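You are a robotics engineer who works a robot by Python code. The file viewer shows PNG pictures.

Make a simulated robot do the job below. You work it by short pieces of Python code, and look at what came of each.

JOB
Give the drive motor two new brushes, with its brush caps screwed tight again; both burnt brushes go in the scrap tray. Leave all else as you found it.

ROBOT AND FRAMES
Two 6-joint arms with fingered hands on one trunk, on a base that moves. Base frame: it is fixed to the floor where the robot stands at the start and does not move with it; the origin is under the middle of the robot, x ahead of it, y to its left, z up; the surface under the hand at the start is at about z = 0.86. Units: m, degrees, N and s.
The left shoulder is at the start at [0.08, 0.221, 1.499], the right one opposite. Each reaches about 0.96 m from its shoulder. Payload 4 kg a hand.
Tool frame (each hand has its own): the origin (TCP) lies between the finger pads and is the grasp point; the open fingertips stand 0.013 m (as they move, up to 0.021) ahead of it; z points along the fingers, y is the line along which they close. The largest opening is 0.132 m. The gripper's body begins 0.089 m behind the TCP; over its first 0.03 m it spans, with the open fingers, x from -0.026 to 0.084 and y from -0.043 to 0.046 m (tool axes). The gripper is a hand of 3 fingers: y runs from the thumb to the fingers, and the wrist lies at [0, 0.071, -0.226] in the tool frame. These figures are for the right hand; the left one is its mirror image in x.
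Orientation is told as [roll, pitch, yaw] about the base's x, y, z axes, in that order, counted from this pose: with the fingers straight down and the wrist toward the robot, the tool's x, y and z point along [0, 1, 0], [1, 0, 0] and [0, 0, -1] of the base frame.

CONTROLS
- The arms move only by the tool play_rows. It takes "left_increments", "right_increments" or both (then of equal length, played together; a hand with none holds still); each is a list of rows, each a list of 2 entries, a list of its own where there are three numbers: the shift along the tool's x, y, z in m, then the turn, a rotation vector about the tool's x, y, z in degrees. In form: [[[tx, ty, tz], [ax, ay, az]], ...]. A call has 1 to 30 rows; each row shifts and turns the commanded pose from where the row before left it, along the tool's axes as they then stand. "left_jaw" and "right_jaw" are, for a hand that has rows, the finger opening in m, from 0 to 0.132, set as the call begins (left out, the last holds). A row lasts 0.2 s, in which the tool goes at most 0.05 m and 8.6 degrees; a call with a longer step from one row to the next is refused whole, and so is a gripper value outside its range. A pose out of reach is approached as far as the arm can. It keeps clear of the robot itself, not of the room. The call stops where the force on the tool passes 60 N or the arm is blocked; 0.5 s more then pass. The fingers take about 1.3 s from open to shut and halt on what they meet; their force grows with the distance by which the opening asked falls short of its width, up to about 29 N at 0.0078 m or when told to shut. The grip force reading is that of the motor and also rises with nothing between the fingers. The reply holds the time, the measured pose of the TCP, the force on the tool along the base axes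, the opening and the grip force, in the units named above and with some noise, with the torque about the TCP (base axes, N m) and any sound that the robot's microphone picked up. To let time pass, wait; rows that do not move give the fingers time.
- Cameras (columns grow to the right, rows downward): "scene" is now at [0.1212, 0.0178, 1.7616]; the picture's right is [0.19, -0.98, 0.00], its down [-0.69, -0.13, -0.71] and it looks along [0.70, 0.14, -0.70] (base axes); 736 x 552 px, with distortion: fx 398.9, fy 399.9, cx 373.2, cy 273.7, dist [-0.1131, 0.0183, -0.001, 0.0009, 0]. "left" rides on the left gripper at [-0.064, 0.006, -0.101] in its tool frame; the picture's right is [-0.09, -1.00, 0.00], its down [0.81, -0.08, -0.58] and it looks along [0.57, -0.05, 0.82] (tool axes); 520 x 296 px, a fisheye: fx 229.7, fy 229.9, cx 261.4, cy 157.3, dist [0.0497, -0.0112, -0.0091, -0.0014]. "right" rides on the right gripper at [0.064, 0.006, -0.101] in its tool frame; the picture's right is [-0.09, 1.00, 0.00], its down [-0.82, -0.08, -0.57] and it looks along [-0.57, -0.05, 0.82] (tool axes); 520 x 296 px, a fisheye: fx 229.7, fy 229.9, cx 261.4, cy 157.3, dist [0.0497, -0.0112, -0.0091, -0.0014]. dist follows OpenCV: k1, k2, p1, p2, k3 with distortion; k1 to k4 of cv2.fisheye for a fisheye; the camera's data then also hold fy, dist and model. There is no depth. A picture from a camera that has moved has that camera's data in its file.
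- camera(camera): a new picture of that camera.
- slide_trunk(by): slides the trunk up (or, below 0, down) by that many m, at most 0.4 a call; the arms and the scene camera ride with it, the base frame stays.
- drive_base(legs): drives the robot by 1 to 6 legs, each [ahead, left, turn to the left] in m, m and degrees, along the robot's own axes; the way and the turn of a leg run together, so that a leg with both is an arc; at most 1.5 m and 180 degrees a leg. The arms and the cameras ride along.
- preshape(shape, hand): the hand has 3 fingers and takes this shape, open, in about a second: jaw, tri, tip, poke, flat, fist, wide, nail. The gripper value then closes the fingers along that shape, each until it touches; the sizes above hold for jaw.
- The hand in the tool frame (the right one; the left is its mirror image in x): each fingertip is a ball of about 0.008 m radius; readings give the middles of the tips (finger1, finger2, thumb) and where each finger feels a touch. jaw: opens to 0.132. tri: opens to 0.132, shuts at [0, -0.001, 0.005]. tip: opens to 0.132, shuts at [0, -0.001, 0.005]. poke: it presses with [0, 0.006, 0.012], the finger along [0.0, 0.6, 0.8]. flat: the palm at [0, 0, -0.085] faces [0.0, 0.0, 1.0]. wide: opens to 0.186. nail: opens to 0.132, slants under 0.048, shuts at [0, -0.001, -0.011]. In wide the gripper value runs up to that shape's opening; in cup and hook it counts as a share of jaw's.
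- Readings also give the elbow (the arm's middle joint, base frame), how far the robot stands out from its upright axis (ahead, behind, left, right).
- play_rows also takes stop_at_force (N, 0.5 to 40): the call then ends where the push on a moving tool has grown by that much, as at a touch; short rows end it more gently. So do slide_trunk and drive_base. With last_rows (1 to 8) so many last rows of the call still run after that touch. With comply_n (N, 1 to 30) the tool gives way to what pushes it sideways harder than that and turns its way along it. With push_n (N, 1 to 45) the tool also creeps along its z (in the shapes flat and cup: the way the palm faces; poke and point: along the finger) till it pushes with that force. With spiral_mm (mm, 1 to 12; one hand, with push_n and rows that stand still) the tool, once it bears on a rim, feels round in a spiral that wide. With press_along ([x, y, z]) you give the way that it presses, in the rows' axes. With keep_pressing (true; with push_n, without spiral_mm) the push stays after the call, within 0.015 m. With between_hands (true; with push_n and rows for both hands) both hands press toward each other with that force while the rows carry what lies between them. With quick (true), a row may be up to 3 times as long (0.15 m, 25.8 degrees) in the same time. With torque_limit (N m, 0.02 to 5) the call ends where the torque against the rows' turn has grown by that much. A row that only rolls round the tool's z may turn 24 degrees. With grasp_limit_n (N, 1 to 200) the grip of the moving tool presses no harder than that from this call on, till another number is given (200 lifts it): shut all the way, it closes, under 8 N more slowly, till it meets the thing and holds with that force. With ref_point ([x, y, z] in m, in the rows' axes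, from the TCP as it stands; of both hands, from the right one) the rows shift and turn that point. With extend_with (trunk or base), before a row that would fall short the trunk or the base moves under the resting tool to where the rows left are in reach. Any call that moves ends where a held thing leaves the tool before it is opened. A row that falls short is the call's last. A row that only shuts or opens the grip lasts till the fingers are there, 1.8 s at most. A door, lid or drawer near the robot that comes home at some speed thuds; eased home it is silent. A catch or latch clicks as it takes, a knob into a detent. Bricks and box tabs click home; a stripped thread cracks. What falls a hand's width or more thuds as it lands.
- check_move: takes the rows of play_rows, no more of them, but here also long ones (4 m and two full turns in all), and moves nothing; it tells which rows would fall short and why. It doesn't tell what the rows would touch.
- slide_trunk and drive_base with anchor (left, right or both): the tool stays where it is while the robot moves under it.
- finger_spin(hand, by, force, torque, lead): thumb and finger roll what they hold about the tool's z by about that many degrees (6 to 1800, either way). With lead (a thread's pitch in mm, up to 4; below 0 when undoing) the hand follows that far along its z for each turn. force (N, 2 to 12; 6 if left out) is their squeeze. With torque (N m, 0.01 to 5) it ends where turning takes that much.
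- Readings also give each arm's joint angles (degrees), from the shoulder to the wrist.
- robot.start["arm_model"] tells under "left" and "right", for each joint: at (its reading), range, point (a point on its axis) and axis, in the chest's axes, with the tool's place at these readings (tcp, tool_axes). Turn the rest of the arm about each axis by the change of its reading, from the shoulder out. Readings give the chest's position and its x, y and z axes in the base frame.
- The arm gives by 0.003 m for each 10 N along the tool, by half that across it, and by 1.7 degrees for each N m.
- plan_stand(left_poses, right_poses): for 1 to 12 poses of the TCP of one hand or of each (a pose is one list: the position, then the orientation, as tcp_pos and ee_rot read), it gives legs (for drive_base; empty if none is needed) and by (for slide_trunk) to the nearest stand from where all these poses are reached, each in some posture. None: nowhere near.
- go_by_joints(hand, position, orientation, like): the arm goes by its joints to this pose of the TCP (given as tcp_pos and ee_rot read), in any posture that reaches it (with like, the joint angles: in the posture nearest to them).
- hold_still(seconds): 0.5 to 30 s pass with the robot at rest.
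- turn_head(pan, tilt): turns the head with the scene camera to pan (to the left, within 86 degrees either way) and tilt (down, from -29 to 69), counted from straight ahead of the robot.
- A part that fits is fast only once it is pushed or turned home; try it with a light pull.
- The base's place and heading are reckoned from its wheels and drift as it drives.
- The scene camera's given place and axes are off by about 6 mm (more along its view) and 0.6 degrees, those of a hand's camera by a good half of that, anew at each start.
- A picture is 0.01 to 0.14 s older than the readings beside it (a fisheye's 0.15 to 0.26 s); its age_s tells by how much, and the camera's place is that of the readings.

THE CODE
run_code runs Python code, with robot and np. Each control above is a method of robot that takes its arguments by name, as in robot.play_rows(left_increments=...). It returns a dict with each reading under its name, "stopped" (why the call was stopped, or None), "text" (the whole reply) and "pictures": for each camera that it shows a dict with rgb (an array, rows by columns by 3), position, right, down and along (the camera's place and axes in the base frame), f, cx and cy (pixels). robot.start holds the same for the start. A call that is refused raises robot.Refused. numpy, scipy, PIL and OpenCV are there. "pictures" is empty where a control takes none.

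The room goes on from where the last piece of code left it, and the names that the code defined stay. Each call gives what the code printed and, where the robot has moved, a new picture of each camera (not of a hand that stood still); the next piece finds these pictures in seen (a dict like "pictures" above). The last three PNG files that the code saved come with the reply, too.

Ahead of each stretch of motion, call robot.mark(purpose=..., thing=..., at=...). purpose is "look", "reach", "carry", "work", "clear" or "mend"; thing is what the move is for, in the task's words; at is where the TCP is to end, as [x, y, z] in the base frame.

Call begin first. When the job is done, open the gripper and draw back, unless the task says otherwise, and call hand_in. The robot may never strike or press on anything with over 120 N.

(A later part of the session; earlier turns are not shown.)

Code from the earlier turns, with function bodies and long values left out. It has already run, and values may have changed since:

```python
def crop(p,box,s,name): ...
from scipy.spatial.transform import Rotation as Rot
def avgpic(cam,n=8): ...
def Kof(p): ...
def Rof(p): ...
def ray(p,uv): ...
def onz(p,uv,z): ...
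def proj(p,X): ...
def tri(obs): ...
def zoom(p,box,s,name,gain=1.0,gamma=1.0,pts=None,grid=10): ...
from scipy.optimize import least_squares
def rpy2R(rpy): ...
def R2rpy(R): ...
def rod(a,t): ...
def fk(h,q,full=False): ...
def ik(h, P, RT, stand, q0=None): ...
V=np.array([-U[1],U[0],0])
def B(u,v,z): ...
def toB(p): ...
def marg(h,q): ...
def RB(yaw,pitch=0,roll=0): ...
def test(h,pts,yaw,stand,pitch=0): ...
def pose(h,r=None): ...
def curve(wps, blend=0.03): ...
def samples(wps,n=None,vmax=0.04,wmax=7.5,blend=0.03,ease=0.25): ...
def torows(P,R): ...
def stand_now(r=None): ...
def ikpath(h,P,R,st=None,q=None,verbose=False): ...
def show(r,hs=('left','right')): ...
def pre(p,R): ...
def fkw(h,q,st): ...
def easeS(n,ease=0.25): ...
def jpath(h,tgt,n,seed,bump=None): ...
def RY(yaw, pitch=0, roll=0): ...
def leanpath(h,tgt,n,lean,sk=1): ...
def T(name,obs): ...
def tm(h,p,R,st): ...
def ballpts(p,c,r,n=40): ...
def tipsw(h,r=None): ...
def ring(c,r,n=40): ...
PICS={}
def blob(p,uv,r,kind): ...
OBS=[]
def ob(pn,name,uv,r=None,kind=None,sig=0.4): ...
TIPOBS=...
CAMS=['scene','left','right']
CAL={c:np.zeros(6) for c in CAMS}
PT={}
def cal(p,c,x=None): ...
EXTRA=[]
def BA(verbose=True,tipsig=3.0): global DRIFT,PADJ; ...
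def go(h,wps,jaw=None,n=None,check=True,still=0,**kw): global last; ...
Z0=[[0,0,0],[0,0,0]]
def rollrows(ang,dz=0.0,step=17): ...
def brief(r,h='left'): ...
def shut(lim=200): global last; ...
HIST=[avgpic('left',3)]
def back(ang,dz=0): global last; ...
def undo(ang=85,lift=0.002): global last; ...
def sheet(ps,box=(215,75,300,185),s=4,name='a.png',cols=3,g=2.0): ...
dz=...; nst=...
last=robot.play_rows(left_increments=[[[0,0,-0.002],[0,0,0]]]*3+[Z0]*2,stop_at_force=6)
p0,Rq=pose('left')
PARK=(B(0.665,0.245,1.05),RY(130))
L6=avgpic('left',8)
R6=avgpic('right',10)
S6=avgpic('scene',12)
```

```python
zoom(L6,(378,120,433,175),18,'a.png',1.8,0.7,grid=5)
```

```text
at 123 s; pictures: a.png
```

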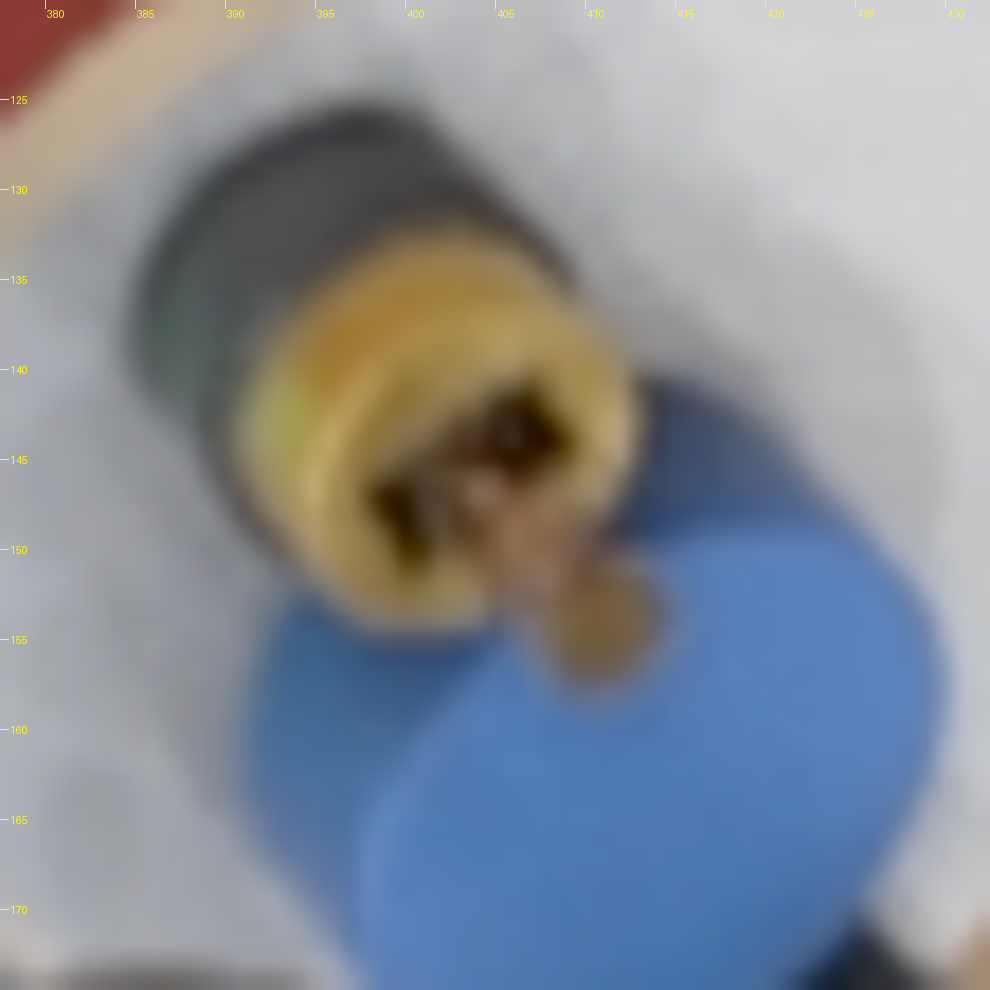

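```python
import inspect
def BA(verbose=True,tipsig=3.0,only=None):
    global PADJ
    names=sorted({o[1] for o in OBS}); pn=list(PICS)
    for n in names:
        if n not in PT: PT[n]=tri([(cal(PICS[o[0]][0],PICS[o[0]][1]),o[2]) for o in OBS if o[1]==n])[0]
    x0=np.r_[np.concatenate([CAL[c] for c in CAMS]),np.zeros(3+6*len(pn)),np.concatenate([PT[n] for n in names])]; off=21+6*len(pn)
    G={k:[o for o in OBS if o[0]==k] for k in pn}
    psig=np.concatenate([np.r_[[.0009 if PICS[k][1]!='scene' else .0005]*3,[np.radians(.12 if PICS[k][1]!='scene' else .05)]*3] for k in pn])
    def f(x):
        Rd=Rot.from_euler('z',x[20]).as_matrix(); r=[]
        X={n:x[off+3*i:off+3*i+3] for i,n in enumerate(names)}
        for i,k in enumerate(pn):
            oo=G[k]
            if not oo: continue
            pc=cal(PICS[k][0],0,np.r_[x[6*CAMS.index(PICS[k][1]):][:6],x[21+6*i:27+6*i]])
            W=np.array([X[o[1]] for o in oo])
            if PICS[k][2]==0: W=W@Rd.T+[x[18],x[19],0]
            r.append(((proj(pc,W)-np.array([o[2] for o in oo]))/np.array([[o[3]] for o in oo])).ravel())
        for t in TIPOBS: r.append((proj(cal(PICS[t[0]][0],0,x[6*CAMS.index(PICS[t[0]][1]):][:6]),t[1])[0]-t[2])/(t[3] if len(t)>3 else tipsig))
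        r.append(x[:6]/np.r_[.004,.004,.007,[np.radians(.4)]*3]); r.append(x[6:18]/np.tile(np.r_[.0025,.0025,.004,[np.radians(.25)]*3],2))
        r.append(x[18:21]/[.01,.01,.02]); r.append(x[21:off]/psig)
        for e in EXTRA: r.append(np.atleast_1d(e(X)))
        return np.concatenate(r)
    s=least_squares(f,x0,loss='soft_l1',f_scale=1.5,x_scale=0.001,max_nfev=15); x=s.x
    for i,c in enumerate(CAMS): CAL[c]=x[6*i:6*i+6]
    PADJ={k:cal(PICS[k][0],0,np.r_[CAL[PICS[k][1]],x[21+6*i:27+6*i]]) for i,k in enumerate(pn)}
    cov=np.linalg.inv(s.jac.T@s.jac); sd=np.sqrt(np.diag(cov))
    for i,n in enumerate(names): PT[n]=x[off+3*i:off+3*i+3]
    if verbose:
        for c in CAMS: print(c,(CAL[c][:3]*1000).round(1),np.degrees(CAL[c][3:]).round(2))
        print('drift',x[18:21],'rms',np.sqrt(np.mean(s.fun**2)))
        for i,n in enumerate(names):
            if only is None or n in only: print(n,toB(PT[n]),(sd[off+3*i:off+3*i+3]*1000).round(1))
        print({k:(x[21+6*i:24+6*i]*1000).round(1).tolist() for i,k in enumerate(pn)})
        j=0
        for k in pn:
            for o in G[k]:
                if np.abs(s.fun[j:j+2]).max()>2.5: print('res',k,o[1],(s.fun[j:j+2]*o[3]).round(1))
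                j+=2
        print('tips',s.fun[j:j+2*len(TIPOBS)].round(1))
def auto(pn,names,kinds={}):
    p,c,e=PICS[pn]; pc=cal(p,c)
    for n in names:
        uv=proj(pc,PT[n])[0]; d=np.linalg.norm(PT[n]-pc['position'])
        kind,rad=('dark',0.0022) if n[0]=='n' else ('dark',0.004) if n=='wH' else ('gold',0.0045) if n in('b1','b2') else ('screw',0.0048)
        r=max(rad/d*p['f'],1.5); nuv=blob(p,uv,r,kind); nuv=blob(p,nuv,r,kind); print(pn,n,uv.round(1),np.round(nuv-uv,1))
        OBS.append((pn,n,np.array(nuv,float),0.7 if n[0]=='n' else 0.4))
PICS['L6']=(L6,'left',1);PICS['R6']=(R6,'right',1);PICS['S6']=(S6,'scene',1)
auto('L6',['sBL','sFL','wBR','wH','nR']);auto('R6',['sBR','sFR','bBL','bFL','bFR','b1','b2','nR']);auto('S6',['sFL','sFR','sBL','bBL','bFL','wBR','nR','nF'])
ob('L3','sBR',(370.5,31.3),4.5,'screw')
ob('L6','hL',(404,145.8));ob('R6','hL',(89,185.8),sig=.5);ob('S6','hL',(441,402.3))
ob('L6','dL',(410.8,154.2),sig=.3);ob('R6','dL',(83,193.5),sig=.3);ob('S6','dL',(442,397.7));ob('R6','capR',(104.7,167.8));ob('R6','blue',(100.5,170.3),sig=.8)
EXTRA[:]=[lambda X:(X['hL']-X['capL'])[:2]/0.0003]
BA()
pc=PADJ['L6']
for uv in [(397.7,146.7),(407,140),(409.7,144.3),(400.5,151.7)]: print(toB(onz(pc,uv,PT['hL'][2]))-toB(PT['hL']))
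zoom(L6,(378,120,433,175),18,'a.png',1.8,0.7,grid=5,pts=np.vstack([proj(pc,ring(PT['hL'],0.0105)),proj(pc,ring(PT['dL'],0.004,20)),proj(pc,ring(PT['hL']-[0,0,0.008],0.0105)),proj(pc,ring(PT['blue'],0.021,80))]))
```

```text
L6 sBL [398.7  59.5] [-1.  -1.4]
L6 sFL [315.2 127.1] [-1.9  0.6]
L6 wBR [269.3  60.8] [-1.3 -1.5]
L6 wH [229.1  67. ] [-0.7 -0.6]
L6 nR [458.6 129.8] [-1. -1.]
R6 sBR [125.5  66.6] [-0.3  1.1]
R6 sFR [196.2 141.5] [-0.5  0.8]
R6 bBL [189.9  18.6] [-0.8  1.5]
R6 bFL [266.6 113.3] [-1.   0.9]
R6 bFR [420.9  20.6] [-1.4  0.5]
R6 b1 [285.2  92.8] [-1.2  1.3]
R6 b2 [334.6  61.9] [-1.5  0.8]
R6 nR [ 62.2 130.6] [0.6 1.3]
S6 sFL [418.1 447.7] [0.2 0.1]
S6 sFR [473.5 463.5] [0.1 0.1]
S6 sBL [431.7 392.5] [-0.1  0. ]
S6 bBL [526.9 423.1] [0.1 0. ]
S6 bFL [522.3 486.7] [0.1 0.2]
S6 wBR [374.6 427. ] [-0.1  0.1]
S6 nR [463.1 380.2] [-0.   0.4]
S6 nF [452.6 435.1] [0.2 0.3]
scene [ 2.  -1.1  5.2] [-0.09 -0.03 -0.31]
left [ 1.6  2.6 10.6] [-0.15  0.11  0.28]
right [-2.  -0.2  3.6] [ 0.09  0.07 -0.06]
drift [-0.0033 -0.0033  0.001 ] rms 0.49166350840581374
b1 [ 0.662  -0.1411  0.9226] [0.9 0.9 1.8]
b2 [ 0.6625 -0.2009  0.922 ] [0.9 0.9 1.7]
bBL [ 0.7864 -0.0996  0.8751] [0.9 0.8 1.7]
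bFL [ 0.6362 -0.1011  0.8751] [0.9 0.9 1.6]
bFR [ 0.6387 -0.3411  0.8742] [1.1 1.4 1.9]
blue [0.7305 0.0702 0.9699] [0.8 0.9 1.5]
capL [0.7291 0.1079 0.9925] [0.8 0.7 1.4]
capR [0.7304 0.0319 0.9926] [0.8 0.9 1.3]
dL [0.7295 0.1077 0.9879] [0.8 0.9 1.4]
hL [0.7292 0.1078 0.9731] [0.8 0.8 1.4]
nF [0.6627 0.0697 0.9688] [0.8 0.8 1.5]
nR [0.7966 0.0708 0.9685] [0.7 0.8 1.3]
sBL [0.801  0.1332 0.8711] [0.9 0.8 2. ]
sBR [0.8024 0.0087 0.871 ] [0.8 0.8 1.6]
sFL [0.656  0.1316 0.8719] [0.8 0.8 1.7]
sFR [0.6579 0.0069 0.8712] [0.8 0.8 1.6]
wBR [0.6726 0.2393 0.8727] [0.8 0.8 1.9]
wH [0.6421 0.2689 0.9043] [0.9 0.8 1.8]
{'S0': [-0.1, -0.1, -0.0], 'R0': [0.0, -0.0, -0.3], 'L0': [0.1, 0.5, -0.1], 'R1': [-0.5, 0.2, -0.2], 'L1': [0.9, -0.3, -0.3], 'S2': [0.1, 0.0, -0.0], 'R2': [0.2, 0.7, -0.1], 'L2': [-0.2, 1.1, 0.1], 'L3': [-0.7, -0.8, 0.8], 'L6': [0.1, -0.7, -0.3], 'R6': [0.2, -0.7, 0.5], 'S6': [0.0, 0.1, 0.0]}
res L6 sFL [ 1.  -0.9]
res S6 hL [ 0.2 -1.2]
tips [-0.8 -0.8 -0.4  0.2  0.1 -0.5 -0.1 -0.5  0.   0.3 -0.1 -0.1]
[-0.0055  0.0038  0.    ]
[0.0061 0.0035 0.    ]
[ 0.0065 -0.0036  0.    ]
[-0.0056 -0.0043  0.    ]
at 123 s; pictures: a.png
```

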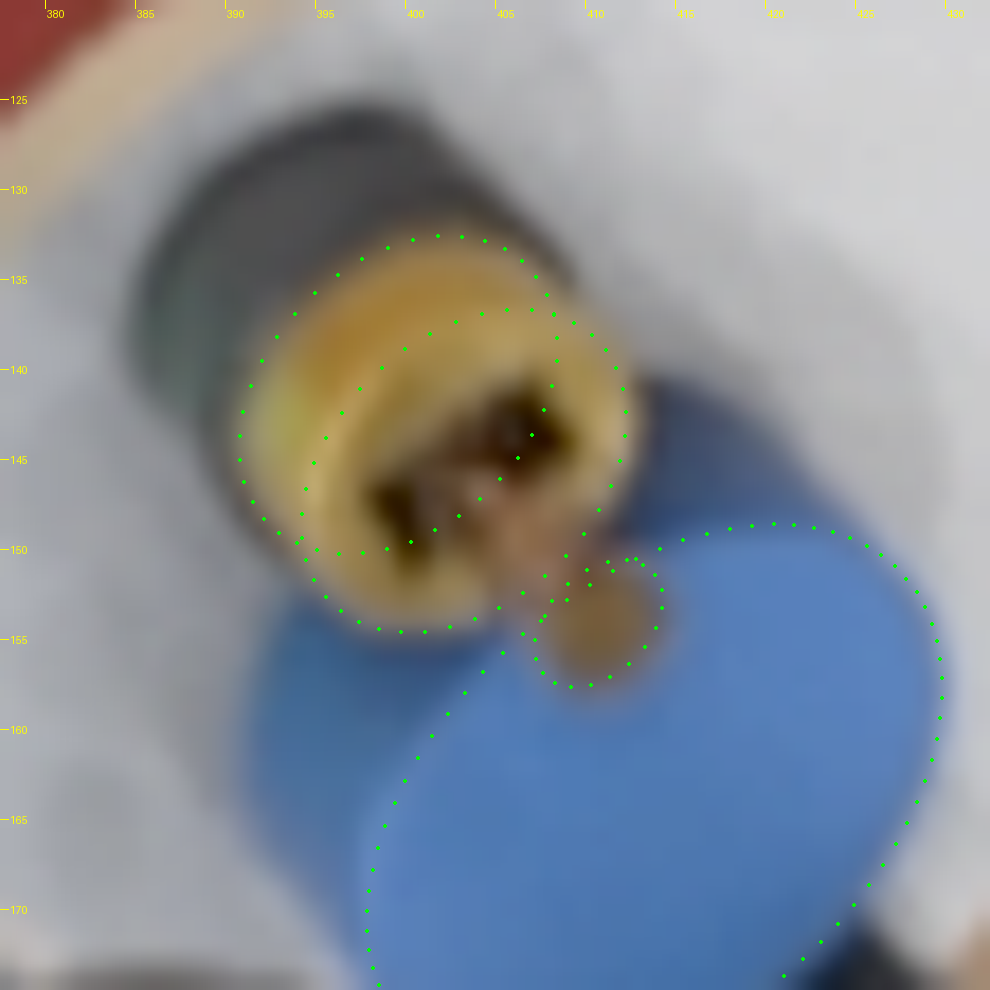

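```python
Rg=RY(-90); OFFP=np.array([0.006,-0.0005,0])
tg=PT['dL']-Rg@OFFP; tg[2]=1.008
robot.mark(purpose='reach',thing='burnt brush',at=[tg[0],tg[1],0.988])
go('right',[(np.r_[tg[:2],1.05]-V*0.01,RY(-93),0.035),(tg,Rg)],jaw=0.018,vmax=0.03,ease=0.3)
R7=avgpic('right',8); L7=avgpic('left',8); S7=avgpic('scene',8); st7=last; print(last['right_fingertips'])
pc=cal(R7,'right')
zoom(R7,(190,60,340,190),8,'a.png',1.8,0.7,pts=np.vstack([ballpts(pc,c,0.0077) for c in tipsw('right')]+[proj(pc,ring(PT['hL'],0.0105)),proj(pc,ring(PT['dL'],0.0043,20)),proj(pc,ring(PT['blue'],0.021,80))]))
pc=PADJ['L6']
zoom(L7,(370,110,490,230),8,'b.png',1.8,0.7,pts=np.vstack([ballpts(pc,c,0.0077) for c in tipsw('right')]+[proj(pc,ring(PT['hL'],0.0105))]))
```

```text
t 126.2 stopped None
right B [0.7242 0.1079 1.0072] rpyB [  0.1   0.1 -90.1] F [-0.4, -1.1, -1.2] M [0.03, 0.02, 0.01] open 0.0163 grip 0.0 q [-12.6, 15.2, 0.0, 95.9, 37.3, -94.2, 117.9]
[[0.0127, 0.0168, 0.0063], [-0.013, 0.0166, 0.0062], [-0.0001, -0.0177, 0.0043]]
at 126 s; pictures: scene, right, a.png, b.png
```

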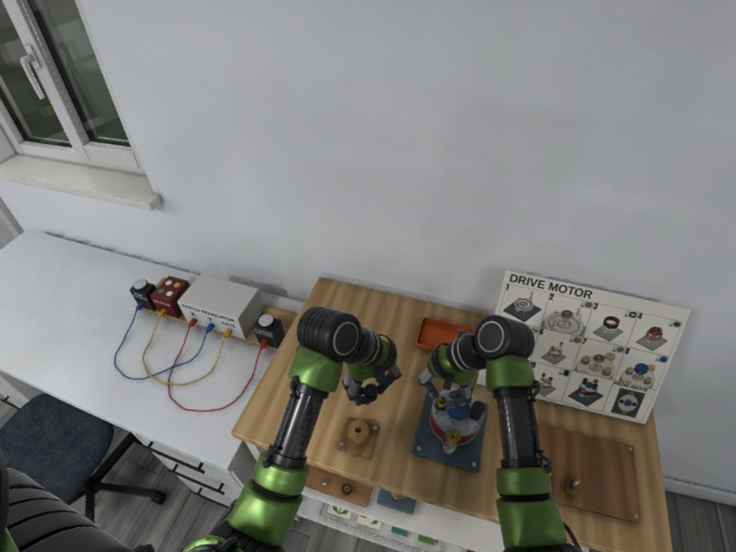

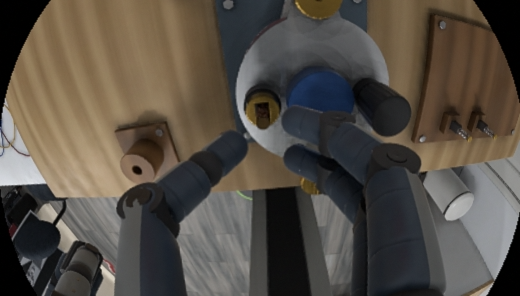

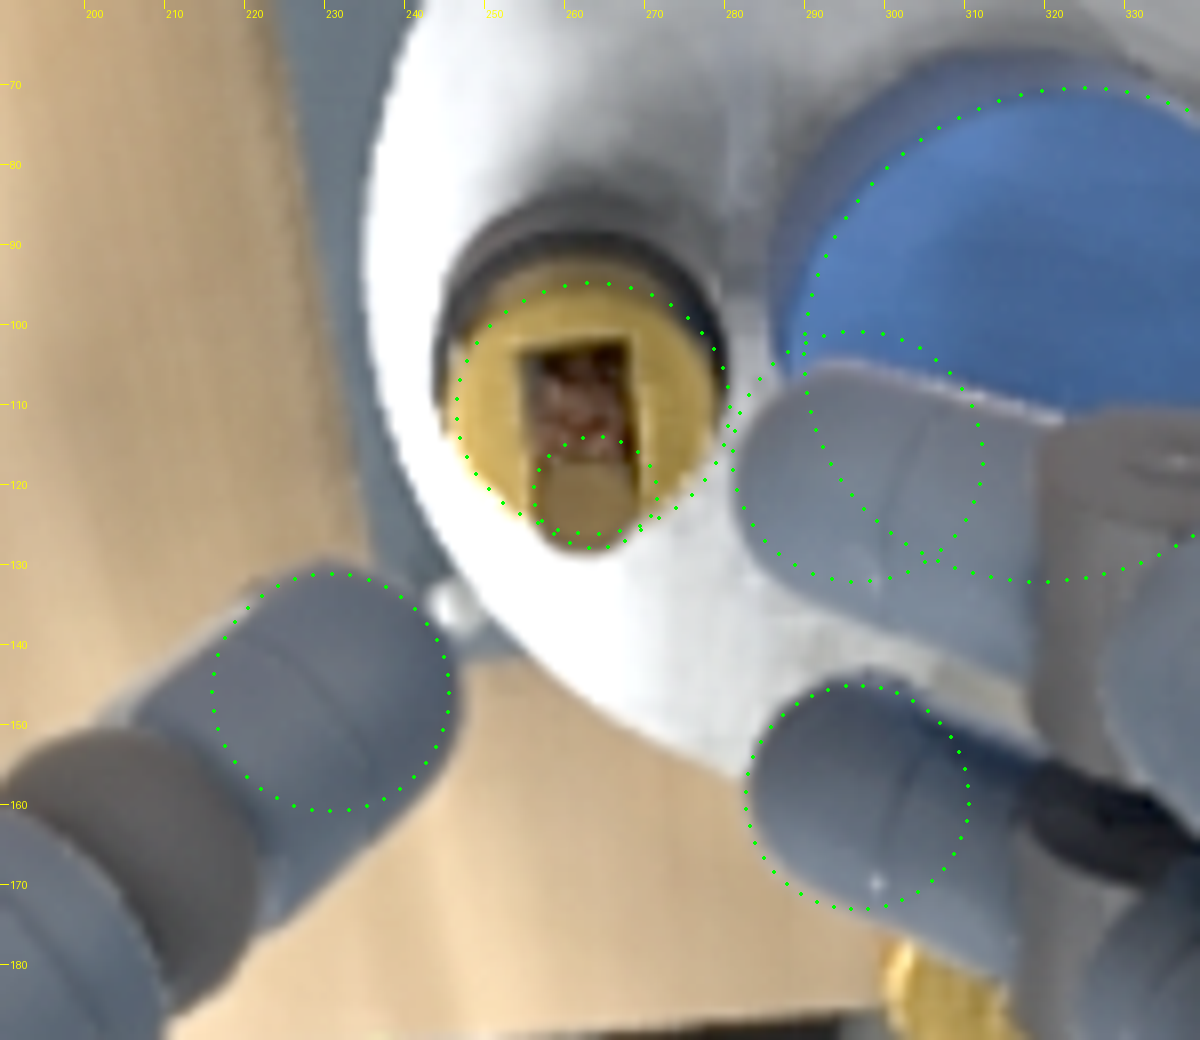

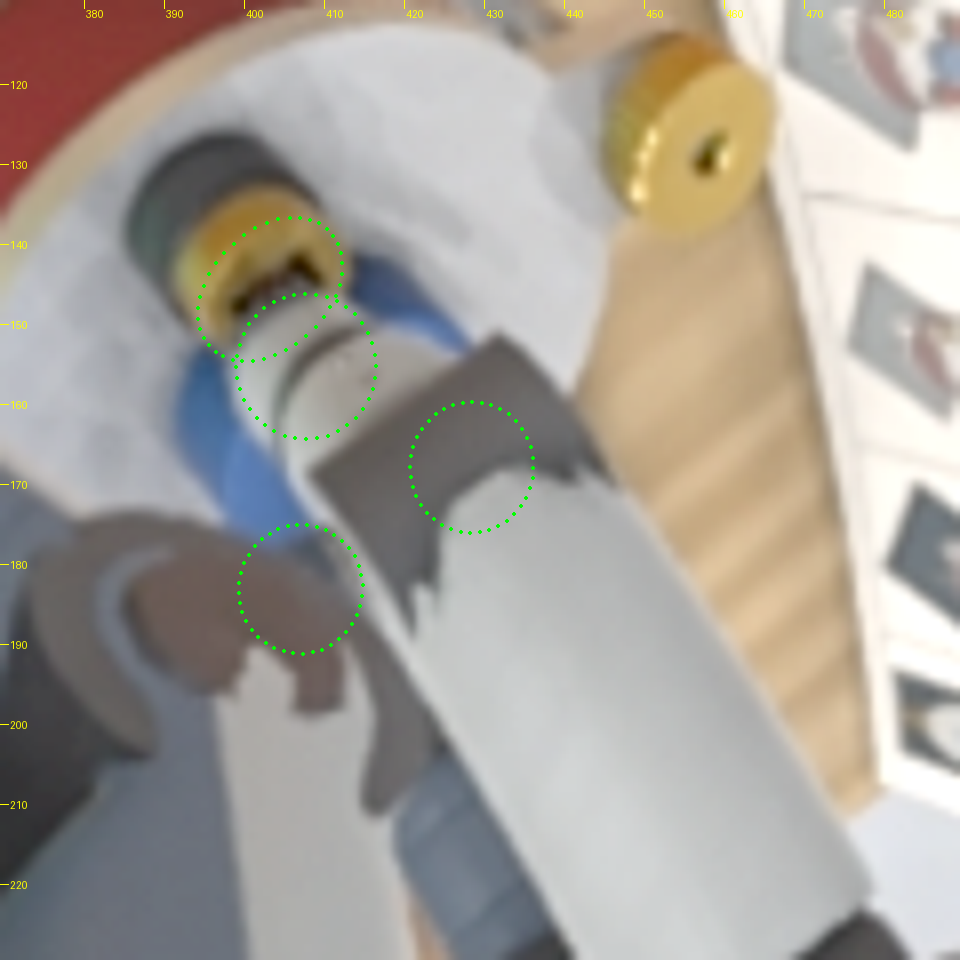

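```python
MOUNT={'right':(np.array([0.064,0.0063,-0.1009]),Rot.from_rotvec([-26.41,-29.06,92.0],degrees=True).as_matrix()),
       'left':(np.array([-0.0638,0.0058,-0.1012]),Rot.from_rotvec([-26.5,29.06,-92.0],degrees=True).as_matrix())}
def tcp_from_raw(p,h):
    t,Rm=MOUNT[h]; R=Rof(p)@Rm.T; return p['position']-R@t,R
def camtool(p,h):
    # the calibrated camera expressed in the tool frame
    t,Rm=MOUNT[h]; q=dict(p); q['position']=t.copy(); q['right'],q['down'],q['along']=Rm.T; return cal(q,h)
def tcp_from_adj(pa,h):
    ct=camtool(pa,h); R=Rof(pa)@Rof(ct).T; return pa['position']-R@ct['position'],R
def tipw(pn,h,t):
    P,R=tcp_from_raw(PICS[pn][0],h); return P+R@np.array(t)
PICS['R7']=(R7,'right',1)
auto('R7',['sBL','bBL','bFL','wBR','wH'])
ob('R7','hL',(262.2,111.8));ob('R7','dL',(262.7,122.7),sig=.3)
TIPOBS[:]=[('L2',tipw('L2','left',[-0.012,0.030,0.005]),(198,108)),('L2',tipw('L2','left',[0.012,0.030,0.005]),(200,148)),('L2',tipw('L2','left',[0,-0.0307,0.004]),(318,138)),
  ('R7',tipw('R7','right',[0.012,0.0168,0.0052]),(296,120.3),1.5),('R7',tipw('R7','right',[-0.012,0.0168,0.0052]),(296.7,158.2),1.5),('R7',tipw('R7','right',[0,-0.0177,0.004]),(232,144.6),1.5)]
BA(only=['hL','dL','blue','capR','b1','b2'])
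P,R=tcp_from_adj(PADJ['R7'],'right'); print('tcp vis',toB(P),R2rpy(R),'raw',toB(tcp_from_raw(R7,'right')[0]),'disc in tool',R.T@(PT['dL']-P),'holder',R.T@(PT['hL']-P))
```

```text
R7 sBL [228.5   2.6] [-0.8  0.4]
R7 bBL [444.4  24.7] [-2.   0.1]
R7 bFL [423.7 139.3] [-1.6 -0.3]
R7 wBR [158.4 132.8] [ 0.3 -0.5]
R7 wH [136.4 170.2] [ 0.2 -0.5]
scene [ 1.4 -1.2  4.5] [-0.1  -0.04 -0.39]
left [ 1.3  3.6 10.6] [-0.02  0.14  0.28]
right [-2.4 -0.   2.3] [-0.03  0.2  -0.08]
drift [-0.0034 -0.0029  0.0006] rms 0.5023343925046273
b1 [ 0.6619 -0.1411  0.9234] [0.9 0.8 1.8]
b2 [ 0.6625 -0.2009  0.9229] [0.9 0.8 1.6]
blue [0.7301 0.0705 0.9706] [0.8 0.8 1.4]
capR [0.7301 0.0323 0.9933] [0.7 0.8 1.2]
dL [0.7288 0.1081 0.9889] [0.7 0.6 1.2]
hL [0.7288 0.1082 0.9739] [0.7 0.6 1.3]
{'S0': [-0.1, -0.1, 0.0], 'R0': [0.1, -0.2, -0.4], 'L0': [0.1, 0.3, -0.2], 'R1': [-0.7, 0.4, -0.3], 'L1': [0.9, -0.1, -0.3], 'S2': [0.1, 0.1, -0.0], 'R2': [0.1, 0.8, -0.2], 'L2': [-0.2, 1.1, 0.0], 'L3': [-0.7, -0.7, 0.6], 'L6': [-0.0, -0.5, -0.1], 'R6': [0.0, -0.6, 0.4], 'S6': [0.0, 0.1, 0.0], 'R7': [0.5, -0.4, 0.7]}
res L6 sFL [ 1. -1.]
res S6 hL [ 0.2 -1.3]
tips [-0.4 -0.6 -0.2  0.2  0.1  0.2  0.  -0.9 -0.2 -0.2 -0.3  0.7]
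tcp vis [0.7236 0.1076 1.0064] [ -0.0344  -0.1519 -78.6457] raw [0.7232 0.1082 1.0057] disc in tool [ 0.0053 -0.0006  0.0176] holder [ 0.0053 -0.0007  0.0325]
at 126 s; pictures: none, as the robot has not moved
```

```python
def line(d,n,ang=(0,0,0)):
    return [[(np.array(d)*k).round(6).tolist(),(np.array(ang,float)*k).tolist()] for k in np.diff(easeS(n,0.3))]
last=robot.play_rows(right_increments=line([-0.0007,0,0.0172],4),stop_at_force=4); brief(last,'right')
R8=avgpic('right',4)
if last['stopped'] is None:
    last=robot.play_rows(right_increments=[Z0],right_jaw=0.0,grasp_limit_n=7); brief(last,'right'); print(last['right_fingertips'],last.get('right_touch'))
R9=avgpic('right',6); L9=avgpic('left',6)
sheet([R8,R9],(210,85,330,185),7)
```

```text
t 127.4 None [0.7236 0.1073 0.9898] yaw -90.1 F [0.6, -0.2, -0.3] M [-0.02, -0.04, -0.01] open 0.0163 g 0.0 tips [ 0.0168  0.0063  0.0166  0.0062 -0.0177  0.0043] []
t 128.6 None [0.7237 0.1072 0.9896] yaw -90.2 F [0.01, 0.02, -0.01] M [-0.02, 0.0, -0.02] open 0.0009 g 6.9 tips [ 0.0082  0.0053  0.0027  0.0019 -0.0091  0.0026] []
[[0.0122, 0.0082, 0.0053], [-0.012, 0.0027, 0.0019], [-0.0003, -0.0091, 0.0026]] [[0.0079, 0.003, 0.0061], None, [0.0031, -0.0037, 0.003]]
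at 129 s; pictures: scene, right, a.png
```

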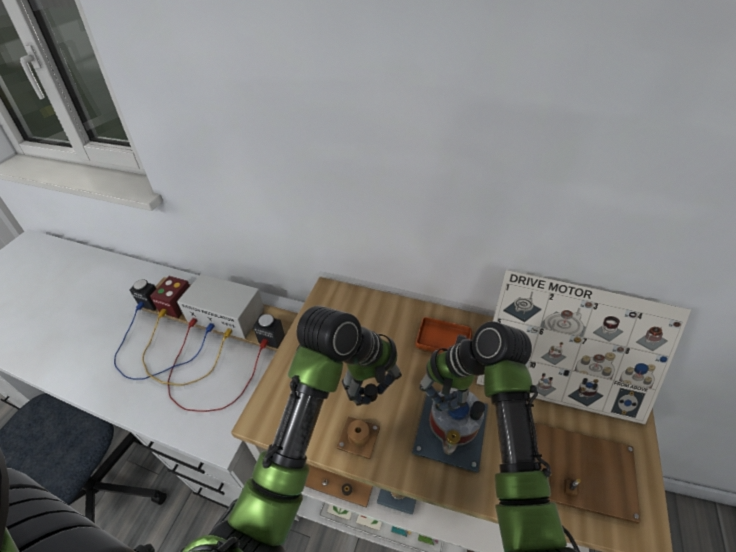

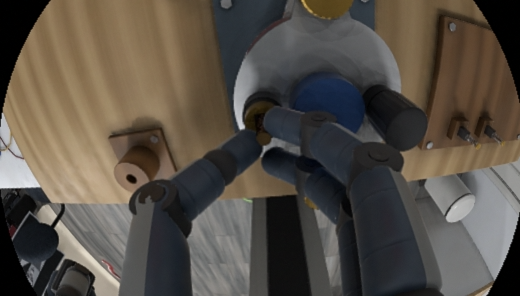

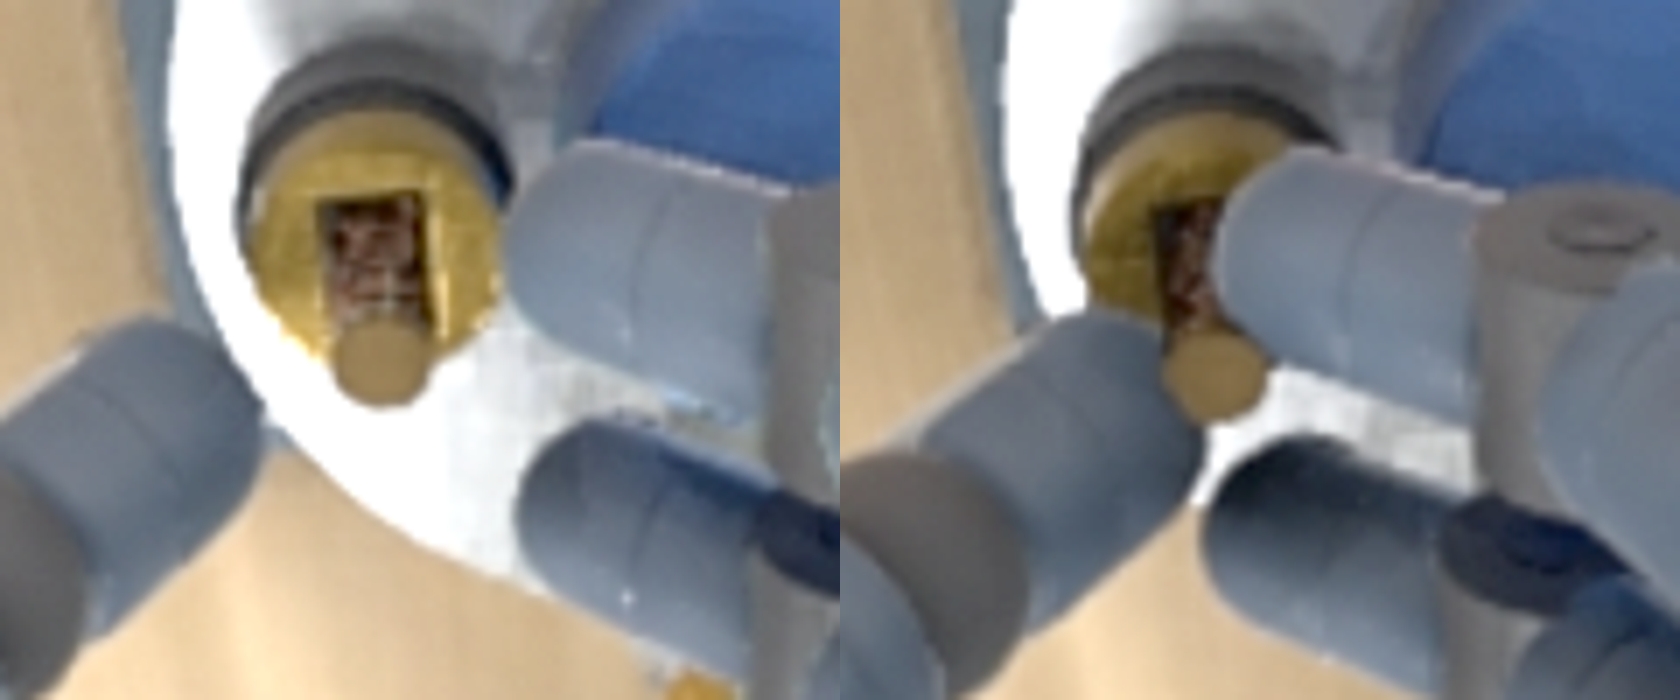

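```python
robot.mark(purpose='carry',thing='burnt brush',at=(pose('right')[0]+[0,0,0.055]).tolist())
last=robot.play_rows(right_increments=line([0,0,-0.055],12),stop_at_force=6); brief(last,'right'); print(last['right_fingertips'],last.get('right_touch'))
R10=avgpic('right',6); L10=avgpic('left',8); S10=avgpic('scene',6); st10=last
zoom(R10,(210,55,330,185),7,'a.png',1.8,0.7); zoom(L10,(370,110,490,230),8,'b.png',1.8,0.7)
```

```text
t 131.7 None [0.7227 0.1085 1.0457] yaw -90.0 F [-0.3, 0.3, 0.4] M [-0.03, 0.02, -0.01] open 0.0 g 3.2 tips [ 0.0082  0.0053  0.0047  0.0041 -0.0102  0.0036] []
[[0.0122, 0.0082, 0.0053], [-0.0117, 0.0047, 0.0041], [-0.0009, -0.0102, 0.0036]] [[0.0077, 0.0036, 0.006], None, [0.0028, -0.0029, 0.0035]]
at 132 s; pictures: scene, right, a.png, b.png
```

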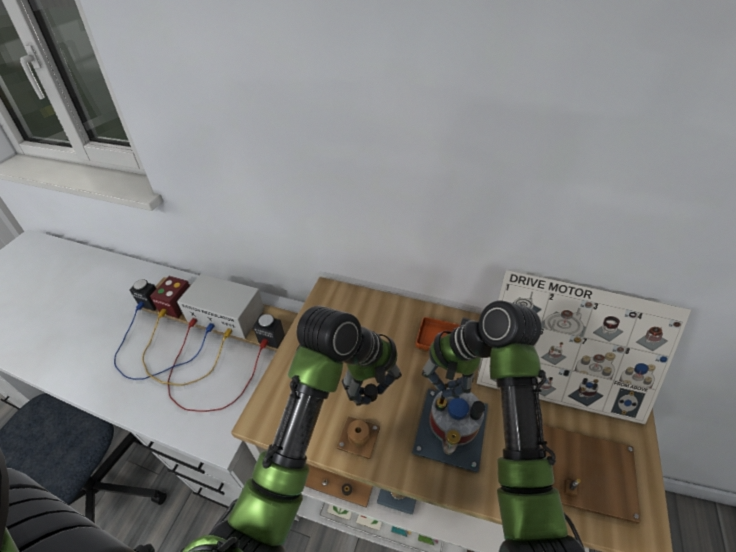

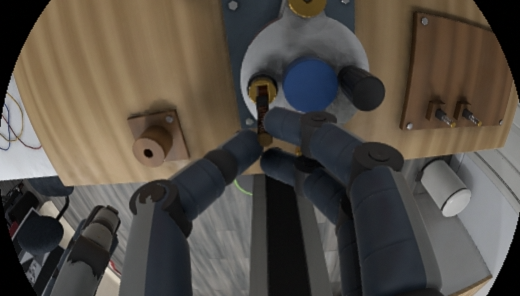

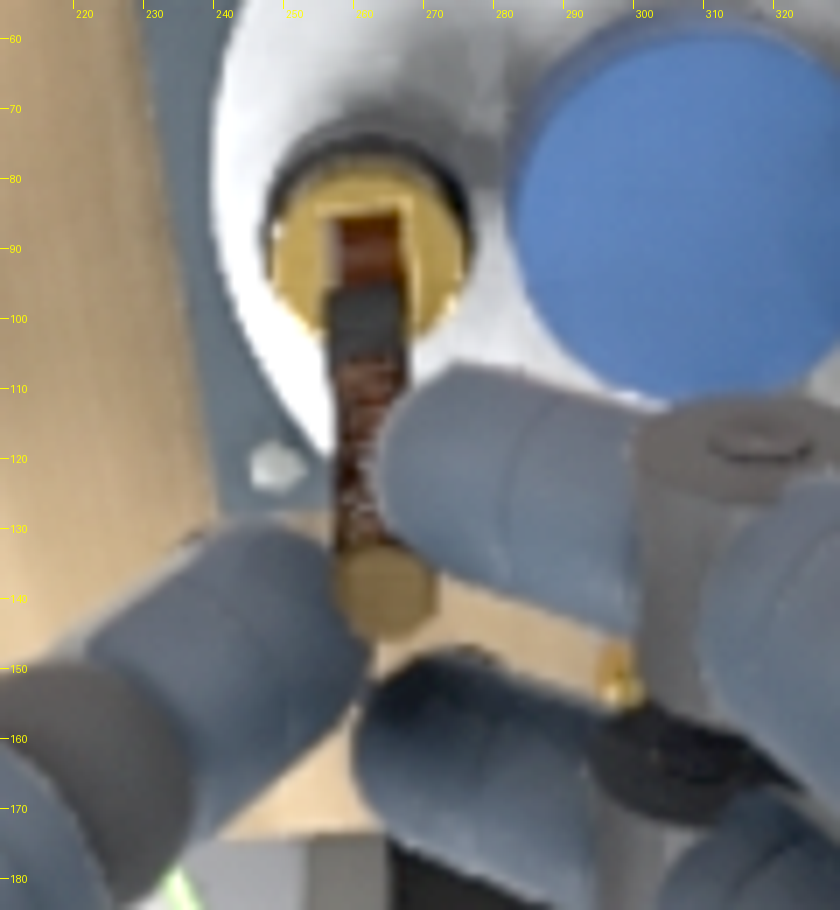

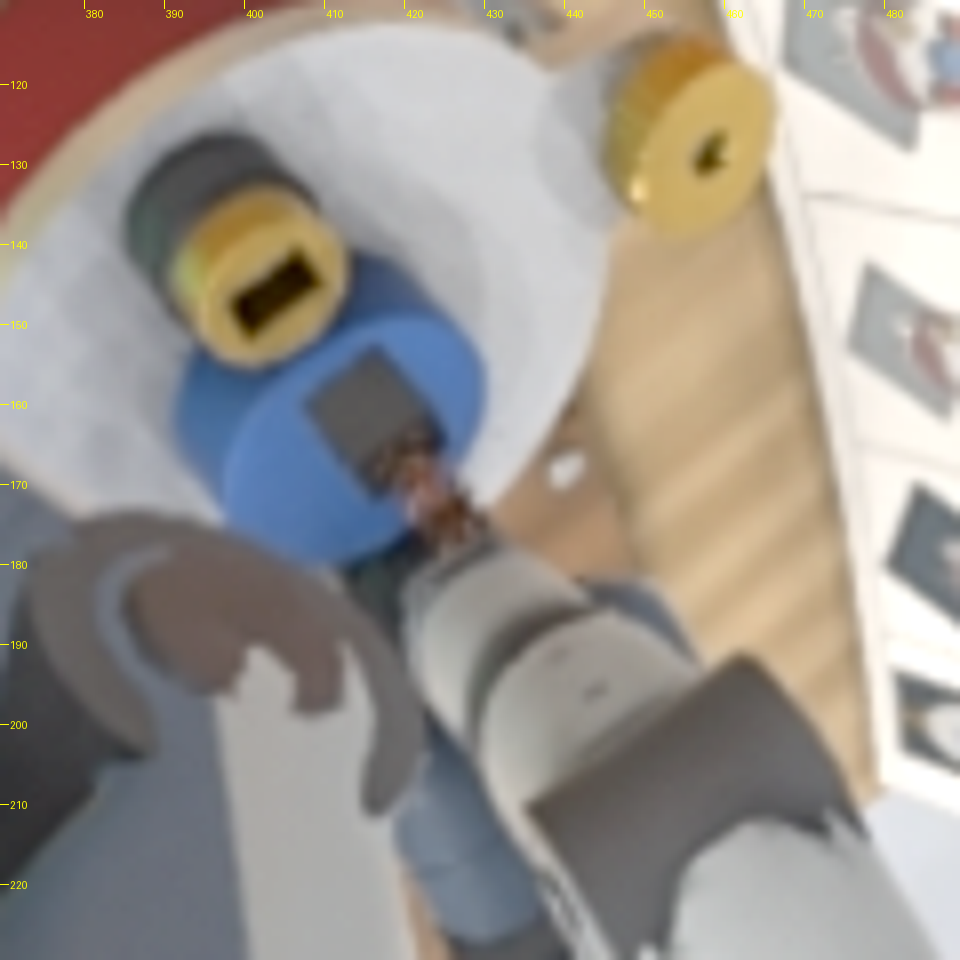

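```python
zoom(S6,(405,305,485,370),12,'a.png',1.3,0.9)
pc=PADJ['L6']
print('bottom corners',[toB(onz(pc,uv,0.998)) for uv in [(407.5,160),(416.5,153)]],[toB(onz(pc,uv,1.002)) for uv in [(407.5,160),(416.5,153)]])
for z in (0.88,0.885): print(z,[toB(onz(PADJ['S6'],uv,z)).round(3) for uv in [(424,317),(472,327),(465,356),(415,344)]],[toB(onz(PADJ['S0'],uv,z)).round(3) for uv in [(305,273),(346.5,273),(346,294.5),(301,294.5)]])
st=stand_now()
for pt in (-25,-30,-35,-45):
  print(pt,[[round(tm('right',(u,v,0.905),RY(yw,pt),st)) for u,v in ((0.96,0.12),(0.975,0.11),(0.975,0.14))] for yw in (-90,-105,-120)])
```

```text
bottom corners [array([0.7222, 0.1146, 0.998 ]), array([0.7326, 0.115 , 0.998 ])] [array([0.7216, 0.1192, 1.002 ]), array([0.7318, 0.1195, 1.002 ])]
0.88 [array([1.022, 0.206, 0.88 ]), array([1.029, 0.069, 0.88 ]), array([0.927, 0.073, 0.88 ]), array([0.924, 0.207, 0.88 ])] [array([1.018, 0.201, 0.88 ]), array([1.019, 0.07 , 0.88 ]), array([0.927, 0.068, 0.88 ]), array([0.927, 0.202, 0.88 ])]
0.885 [array([1.018, 0.205, 0.885]), array([1.024, 0.07 , 0.885]), array([0.923, 0.073, 0.885]), array([0.92 , 0.207, 0.885])] [array([1.013, 0.2  , 0.885]), array([1.013, 0.07 , 0.885]), array([0.923, 0.067, 0.885]), array([0.922, 0.201, 0.885])]
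-25 [[-2, -9, -15], [15, -2, -8], [21, 12, -2]]
-30 [[16, -1, -8], [22, 13, -1], [25, 18, 9]]
-35 [[22, 13, -1], [25, 18, 10], [27, 21, 14]]
-45 [[27, 21, 14], [28, 22, 15], [27, 21, 14]]
at 132 s; pictures: a.png
```

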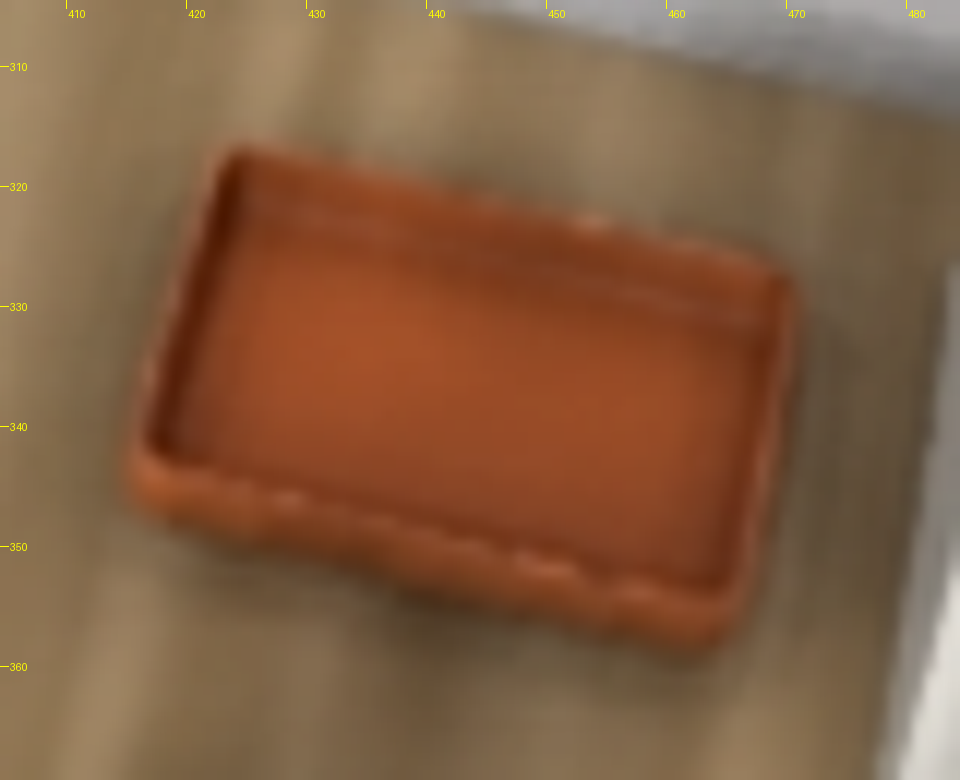

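```python
tg=B(0.958,0.148,0.909)
robot.mark(purpose='carry',thing='burnt brush',at=tg.tolist())
go('right',[(B(0.90,0.138,1.04),RY(-100,-27),0.08),(tg,RY(-105,-35))],vmax=0.025,wmax=5,ease=0.3)
print(last['right_fingertips'],last.get('right_touch'))
R11=avgpic('right',4); zoom(R11,(140,0,400,200),4,'a.png',1.5,0.8)
```

```text
t 136.0 stopped None
right B [0.9579 0.1478 0.9057] rpyB [  33.7    8.2 -102.3] F [0.0, 0.4, 0.2] M [-0.03, -0.01, -0.02] open 0.0 grip 6.8 q [-13.5, 35.8, 0.0, 37.8, 51.6, -29.3, 76.2]
[[0.012, 0.0032, 0.0043], [-0.0119, 0.0021, 0.0042], [0.0001, -0.0065, 0.0022]] None
at 136 s; pictures: scene, right, a.png
```

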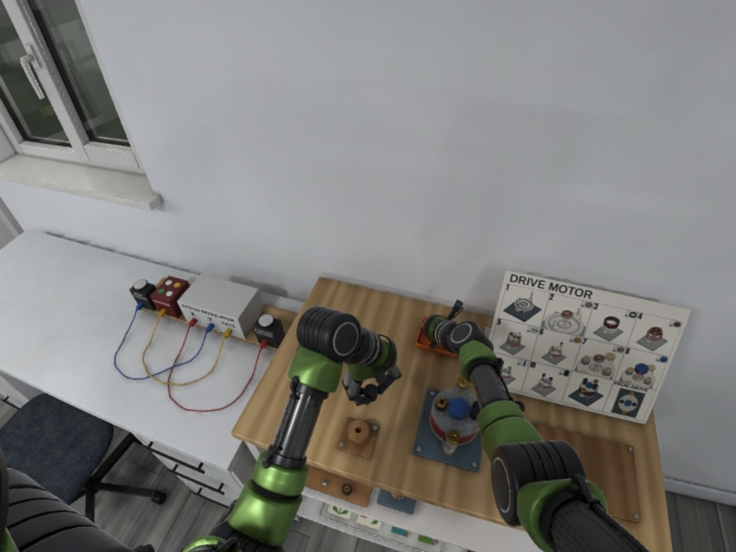

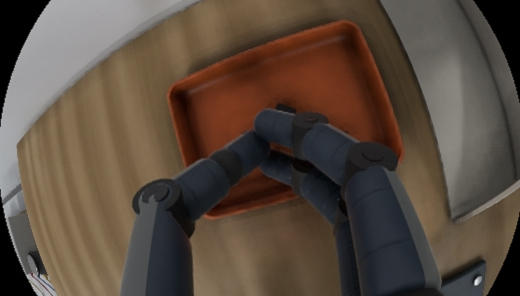

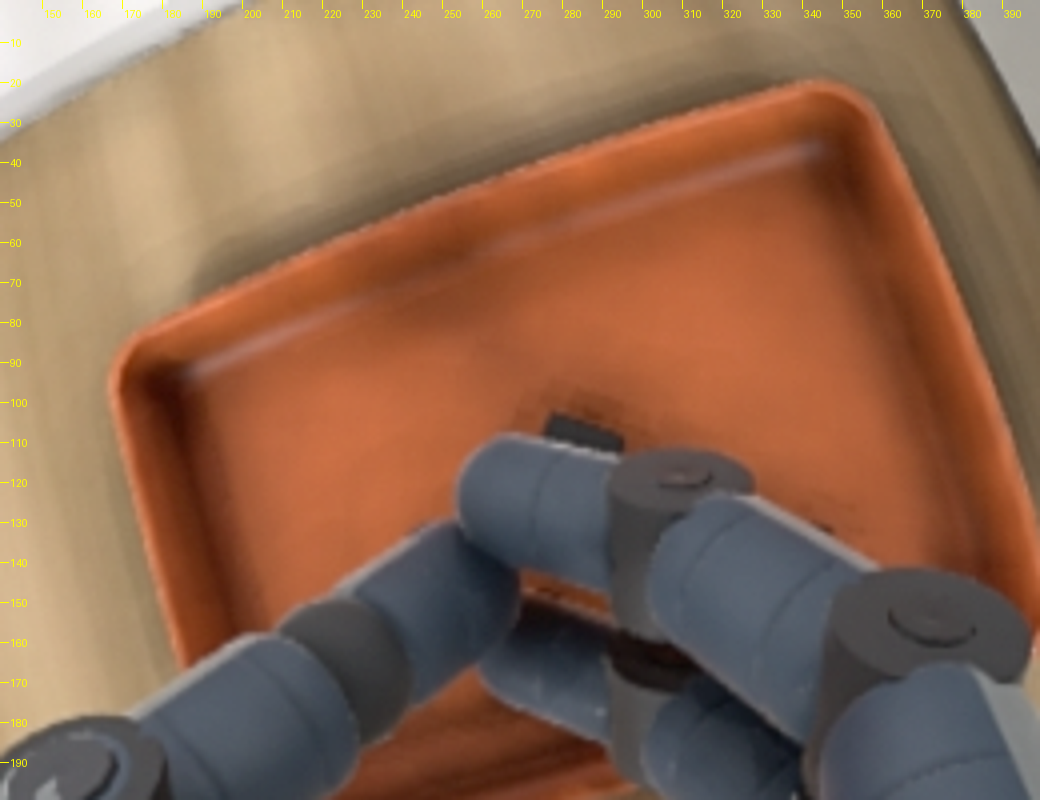

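```python
print([l for l in last['text'].split('\n') if not l.startswith(('left','right'))])
Rn=RY(-125); tg=PT['b1']-Rn@OFFP; tg[2]=0.942
robot.mark(purpose='reach',thing='new brush',at=[tg[0],tg[1],0.902])
wp=[(B(0.90,0.14,1.03),RY(-108,-25),0.06),(B(0.73,0.0,1.06),RY(-118,-5),0.08),(np.r_[tg[:2],1.01]+V*0.01,RY(-124),0.05),(tg,Rn)]
P,R=samples([pose('right')]+wp,vmax=0.04,wmax=6,ease=0.2); print(len(P),ikpath('right',P,R)[0]); print(np.array([toB(p) for p in P]).round(3).tolist())
go('right',wp,jaw=0.02,vmax=0.04,wmax=6,ease=0.2)
R12=avgpic('right',8); S12=avgpic('scene',10); st12=last; print(last['right_fingertips'])
pc=cal(R12,'right')
zoom(R12,(200,60,340,180),8,'a.png',1.8,0.7,pts=np.vstack([proj(pc,ring(PT['b1'],0.0043,20)),proj(pc,ring(PT['b2'],0.0043,20))]))
zoom(S12,(405,305,485,370),10,'b.png',1.5,0.8)
```

```text
['clock: 136.0', 'trunk travel left (down, up): [-0.751, 0.089]', 'robot x, y, heading: [0.1525, 0.1234, 18.1]', 'stands out: [0.808, 0.29, 0.305, 0.307]', 'chest position: [0.1563, 0.1258, 1.4988]', 'chest axes: [[0.9498, 0.3128, -0.0028], [-0.3128, 0.9498, -0.0002], [0.0026, 0.0011, 1.0]]', 'head pan, tilt: [11.0, 44.3]']
19 [21, 24, 32, 42, 53, 58, 49, 42, 36, 30, 26, 22, 19, 17, 17, 19, 23, 25, 26]
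[[0.958, 0.148, 0.906], [0.956, 0.147, 0.911], [0.949, 0.147, 0.925], [0.937, 0.145, 0.95], [0.922, 0.143, 0.983], [0.9, 0.134, 1.014], [0.872, 0.116, 1.033], [0.842, 0.092, 1.04], [0.812, 0.068, 1.046], [0.782, 0.043, 1.051], [0.754, 0.016, 1.052], [0.728, -0.013, 1.05], [0.706, -0.044, 1.042], [0.687, -0.075, 1.031], [0.669, -0.107, 1.016], [0.658, -0.129, 0.99], [0.657, -0.135, 0.963], [0.657, -0.137, 0.947], [0.657, -0.138, 0.942]]
t 140.2 stopped None
right B [ 0.6551 -0.1361  0.941 ] rpyB [   0.1    0.2 -125.1] F [0.0, -0.7, -0.2] M [-0.01, 0.01, -0.01] open 0.0204 grip 0.1 q [20.0, -5.7, 0.0, 109.9, 36.9, -87.2, 115.6]
[[0.0121, 0.0178, 0.0048], [-0.0121, 0.0185, 0.0052], [-0.0002, -0.0188, 0.0044]]
at 140 s; pictures: scene, right, a.png, b.png
```

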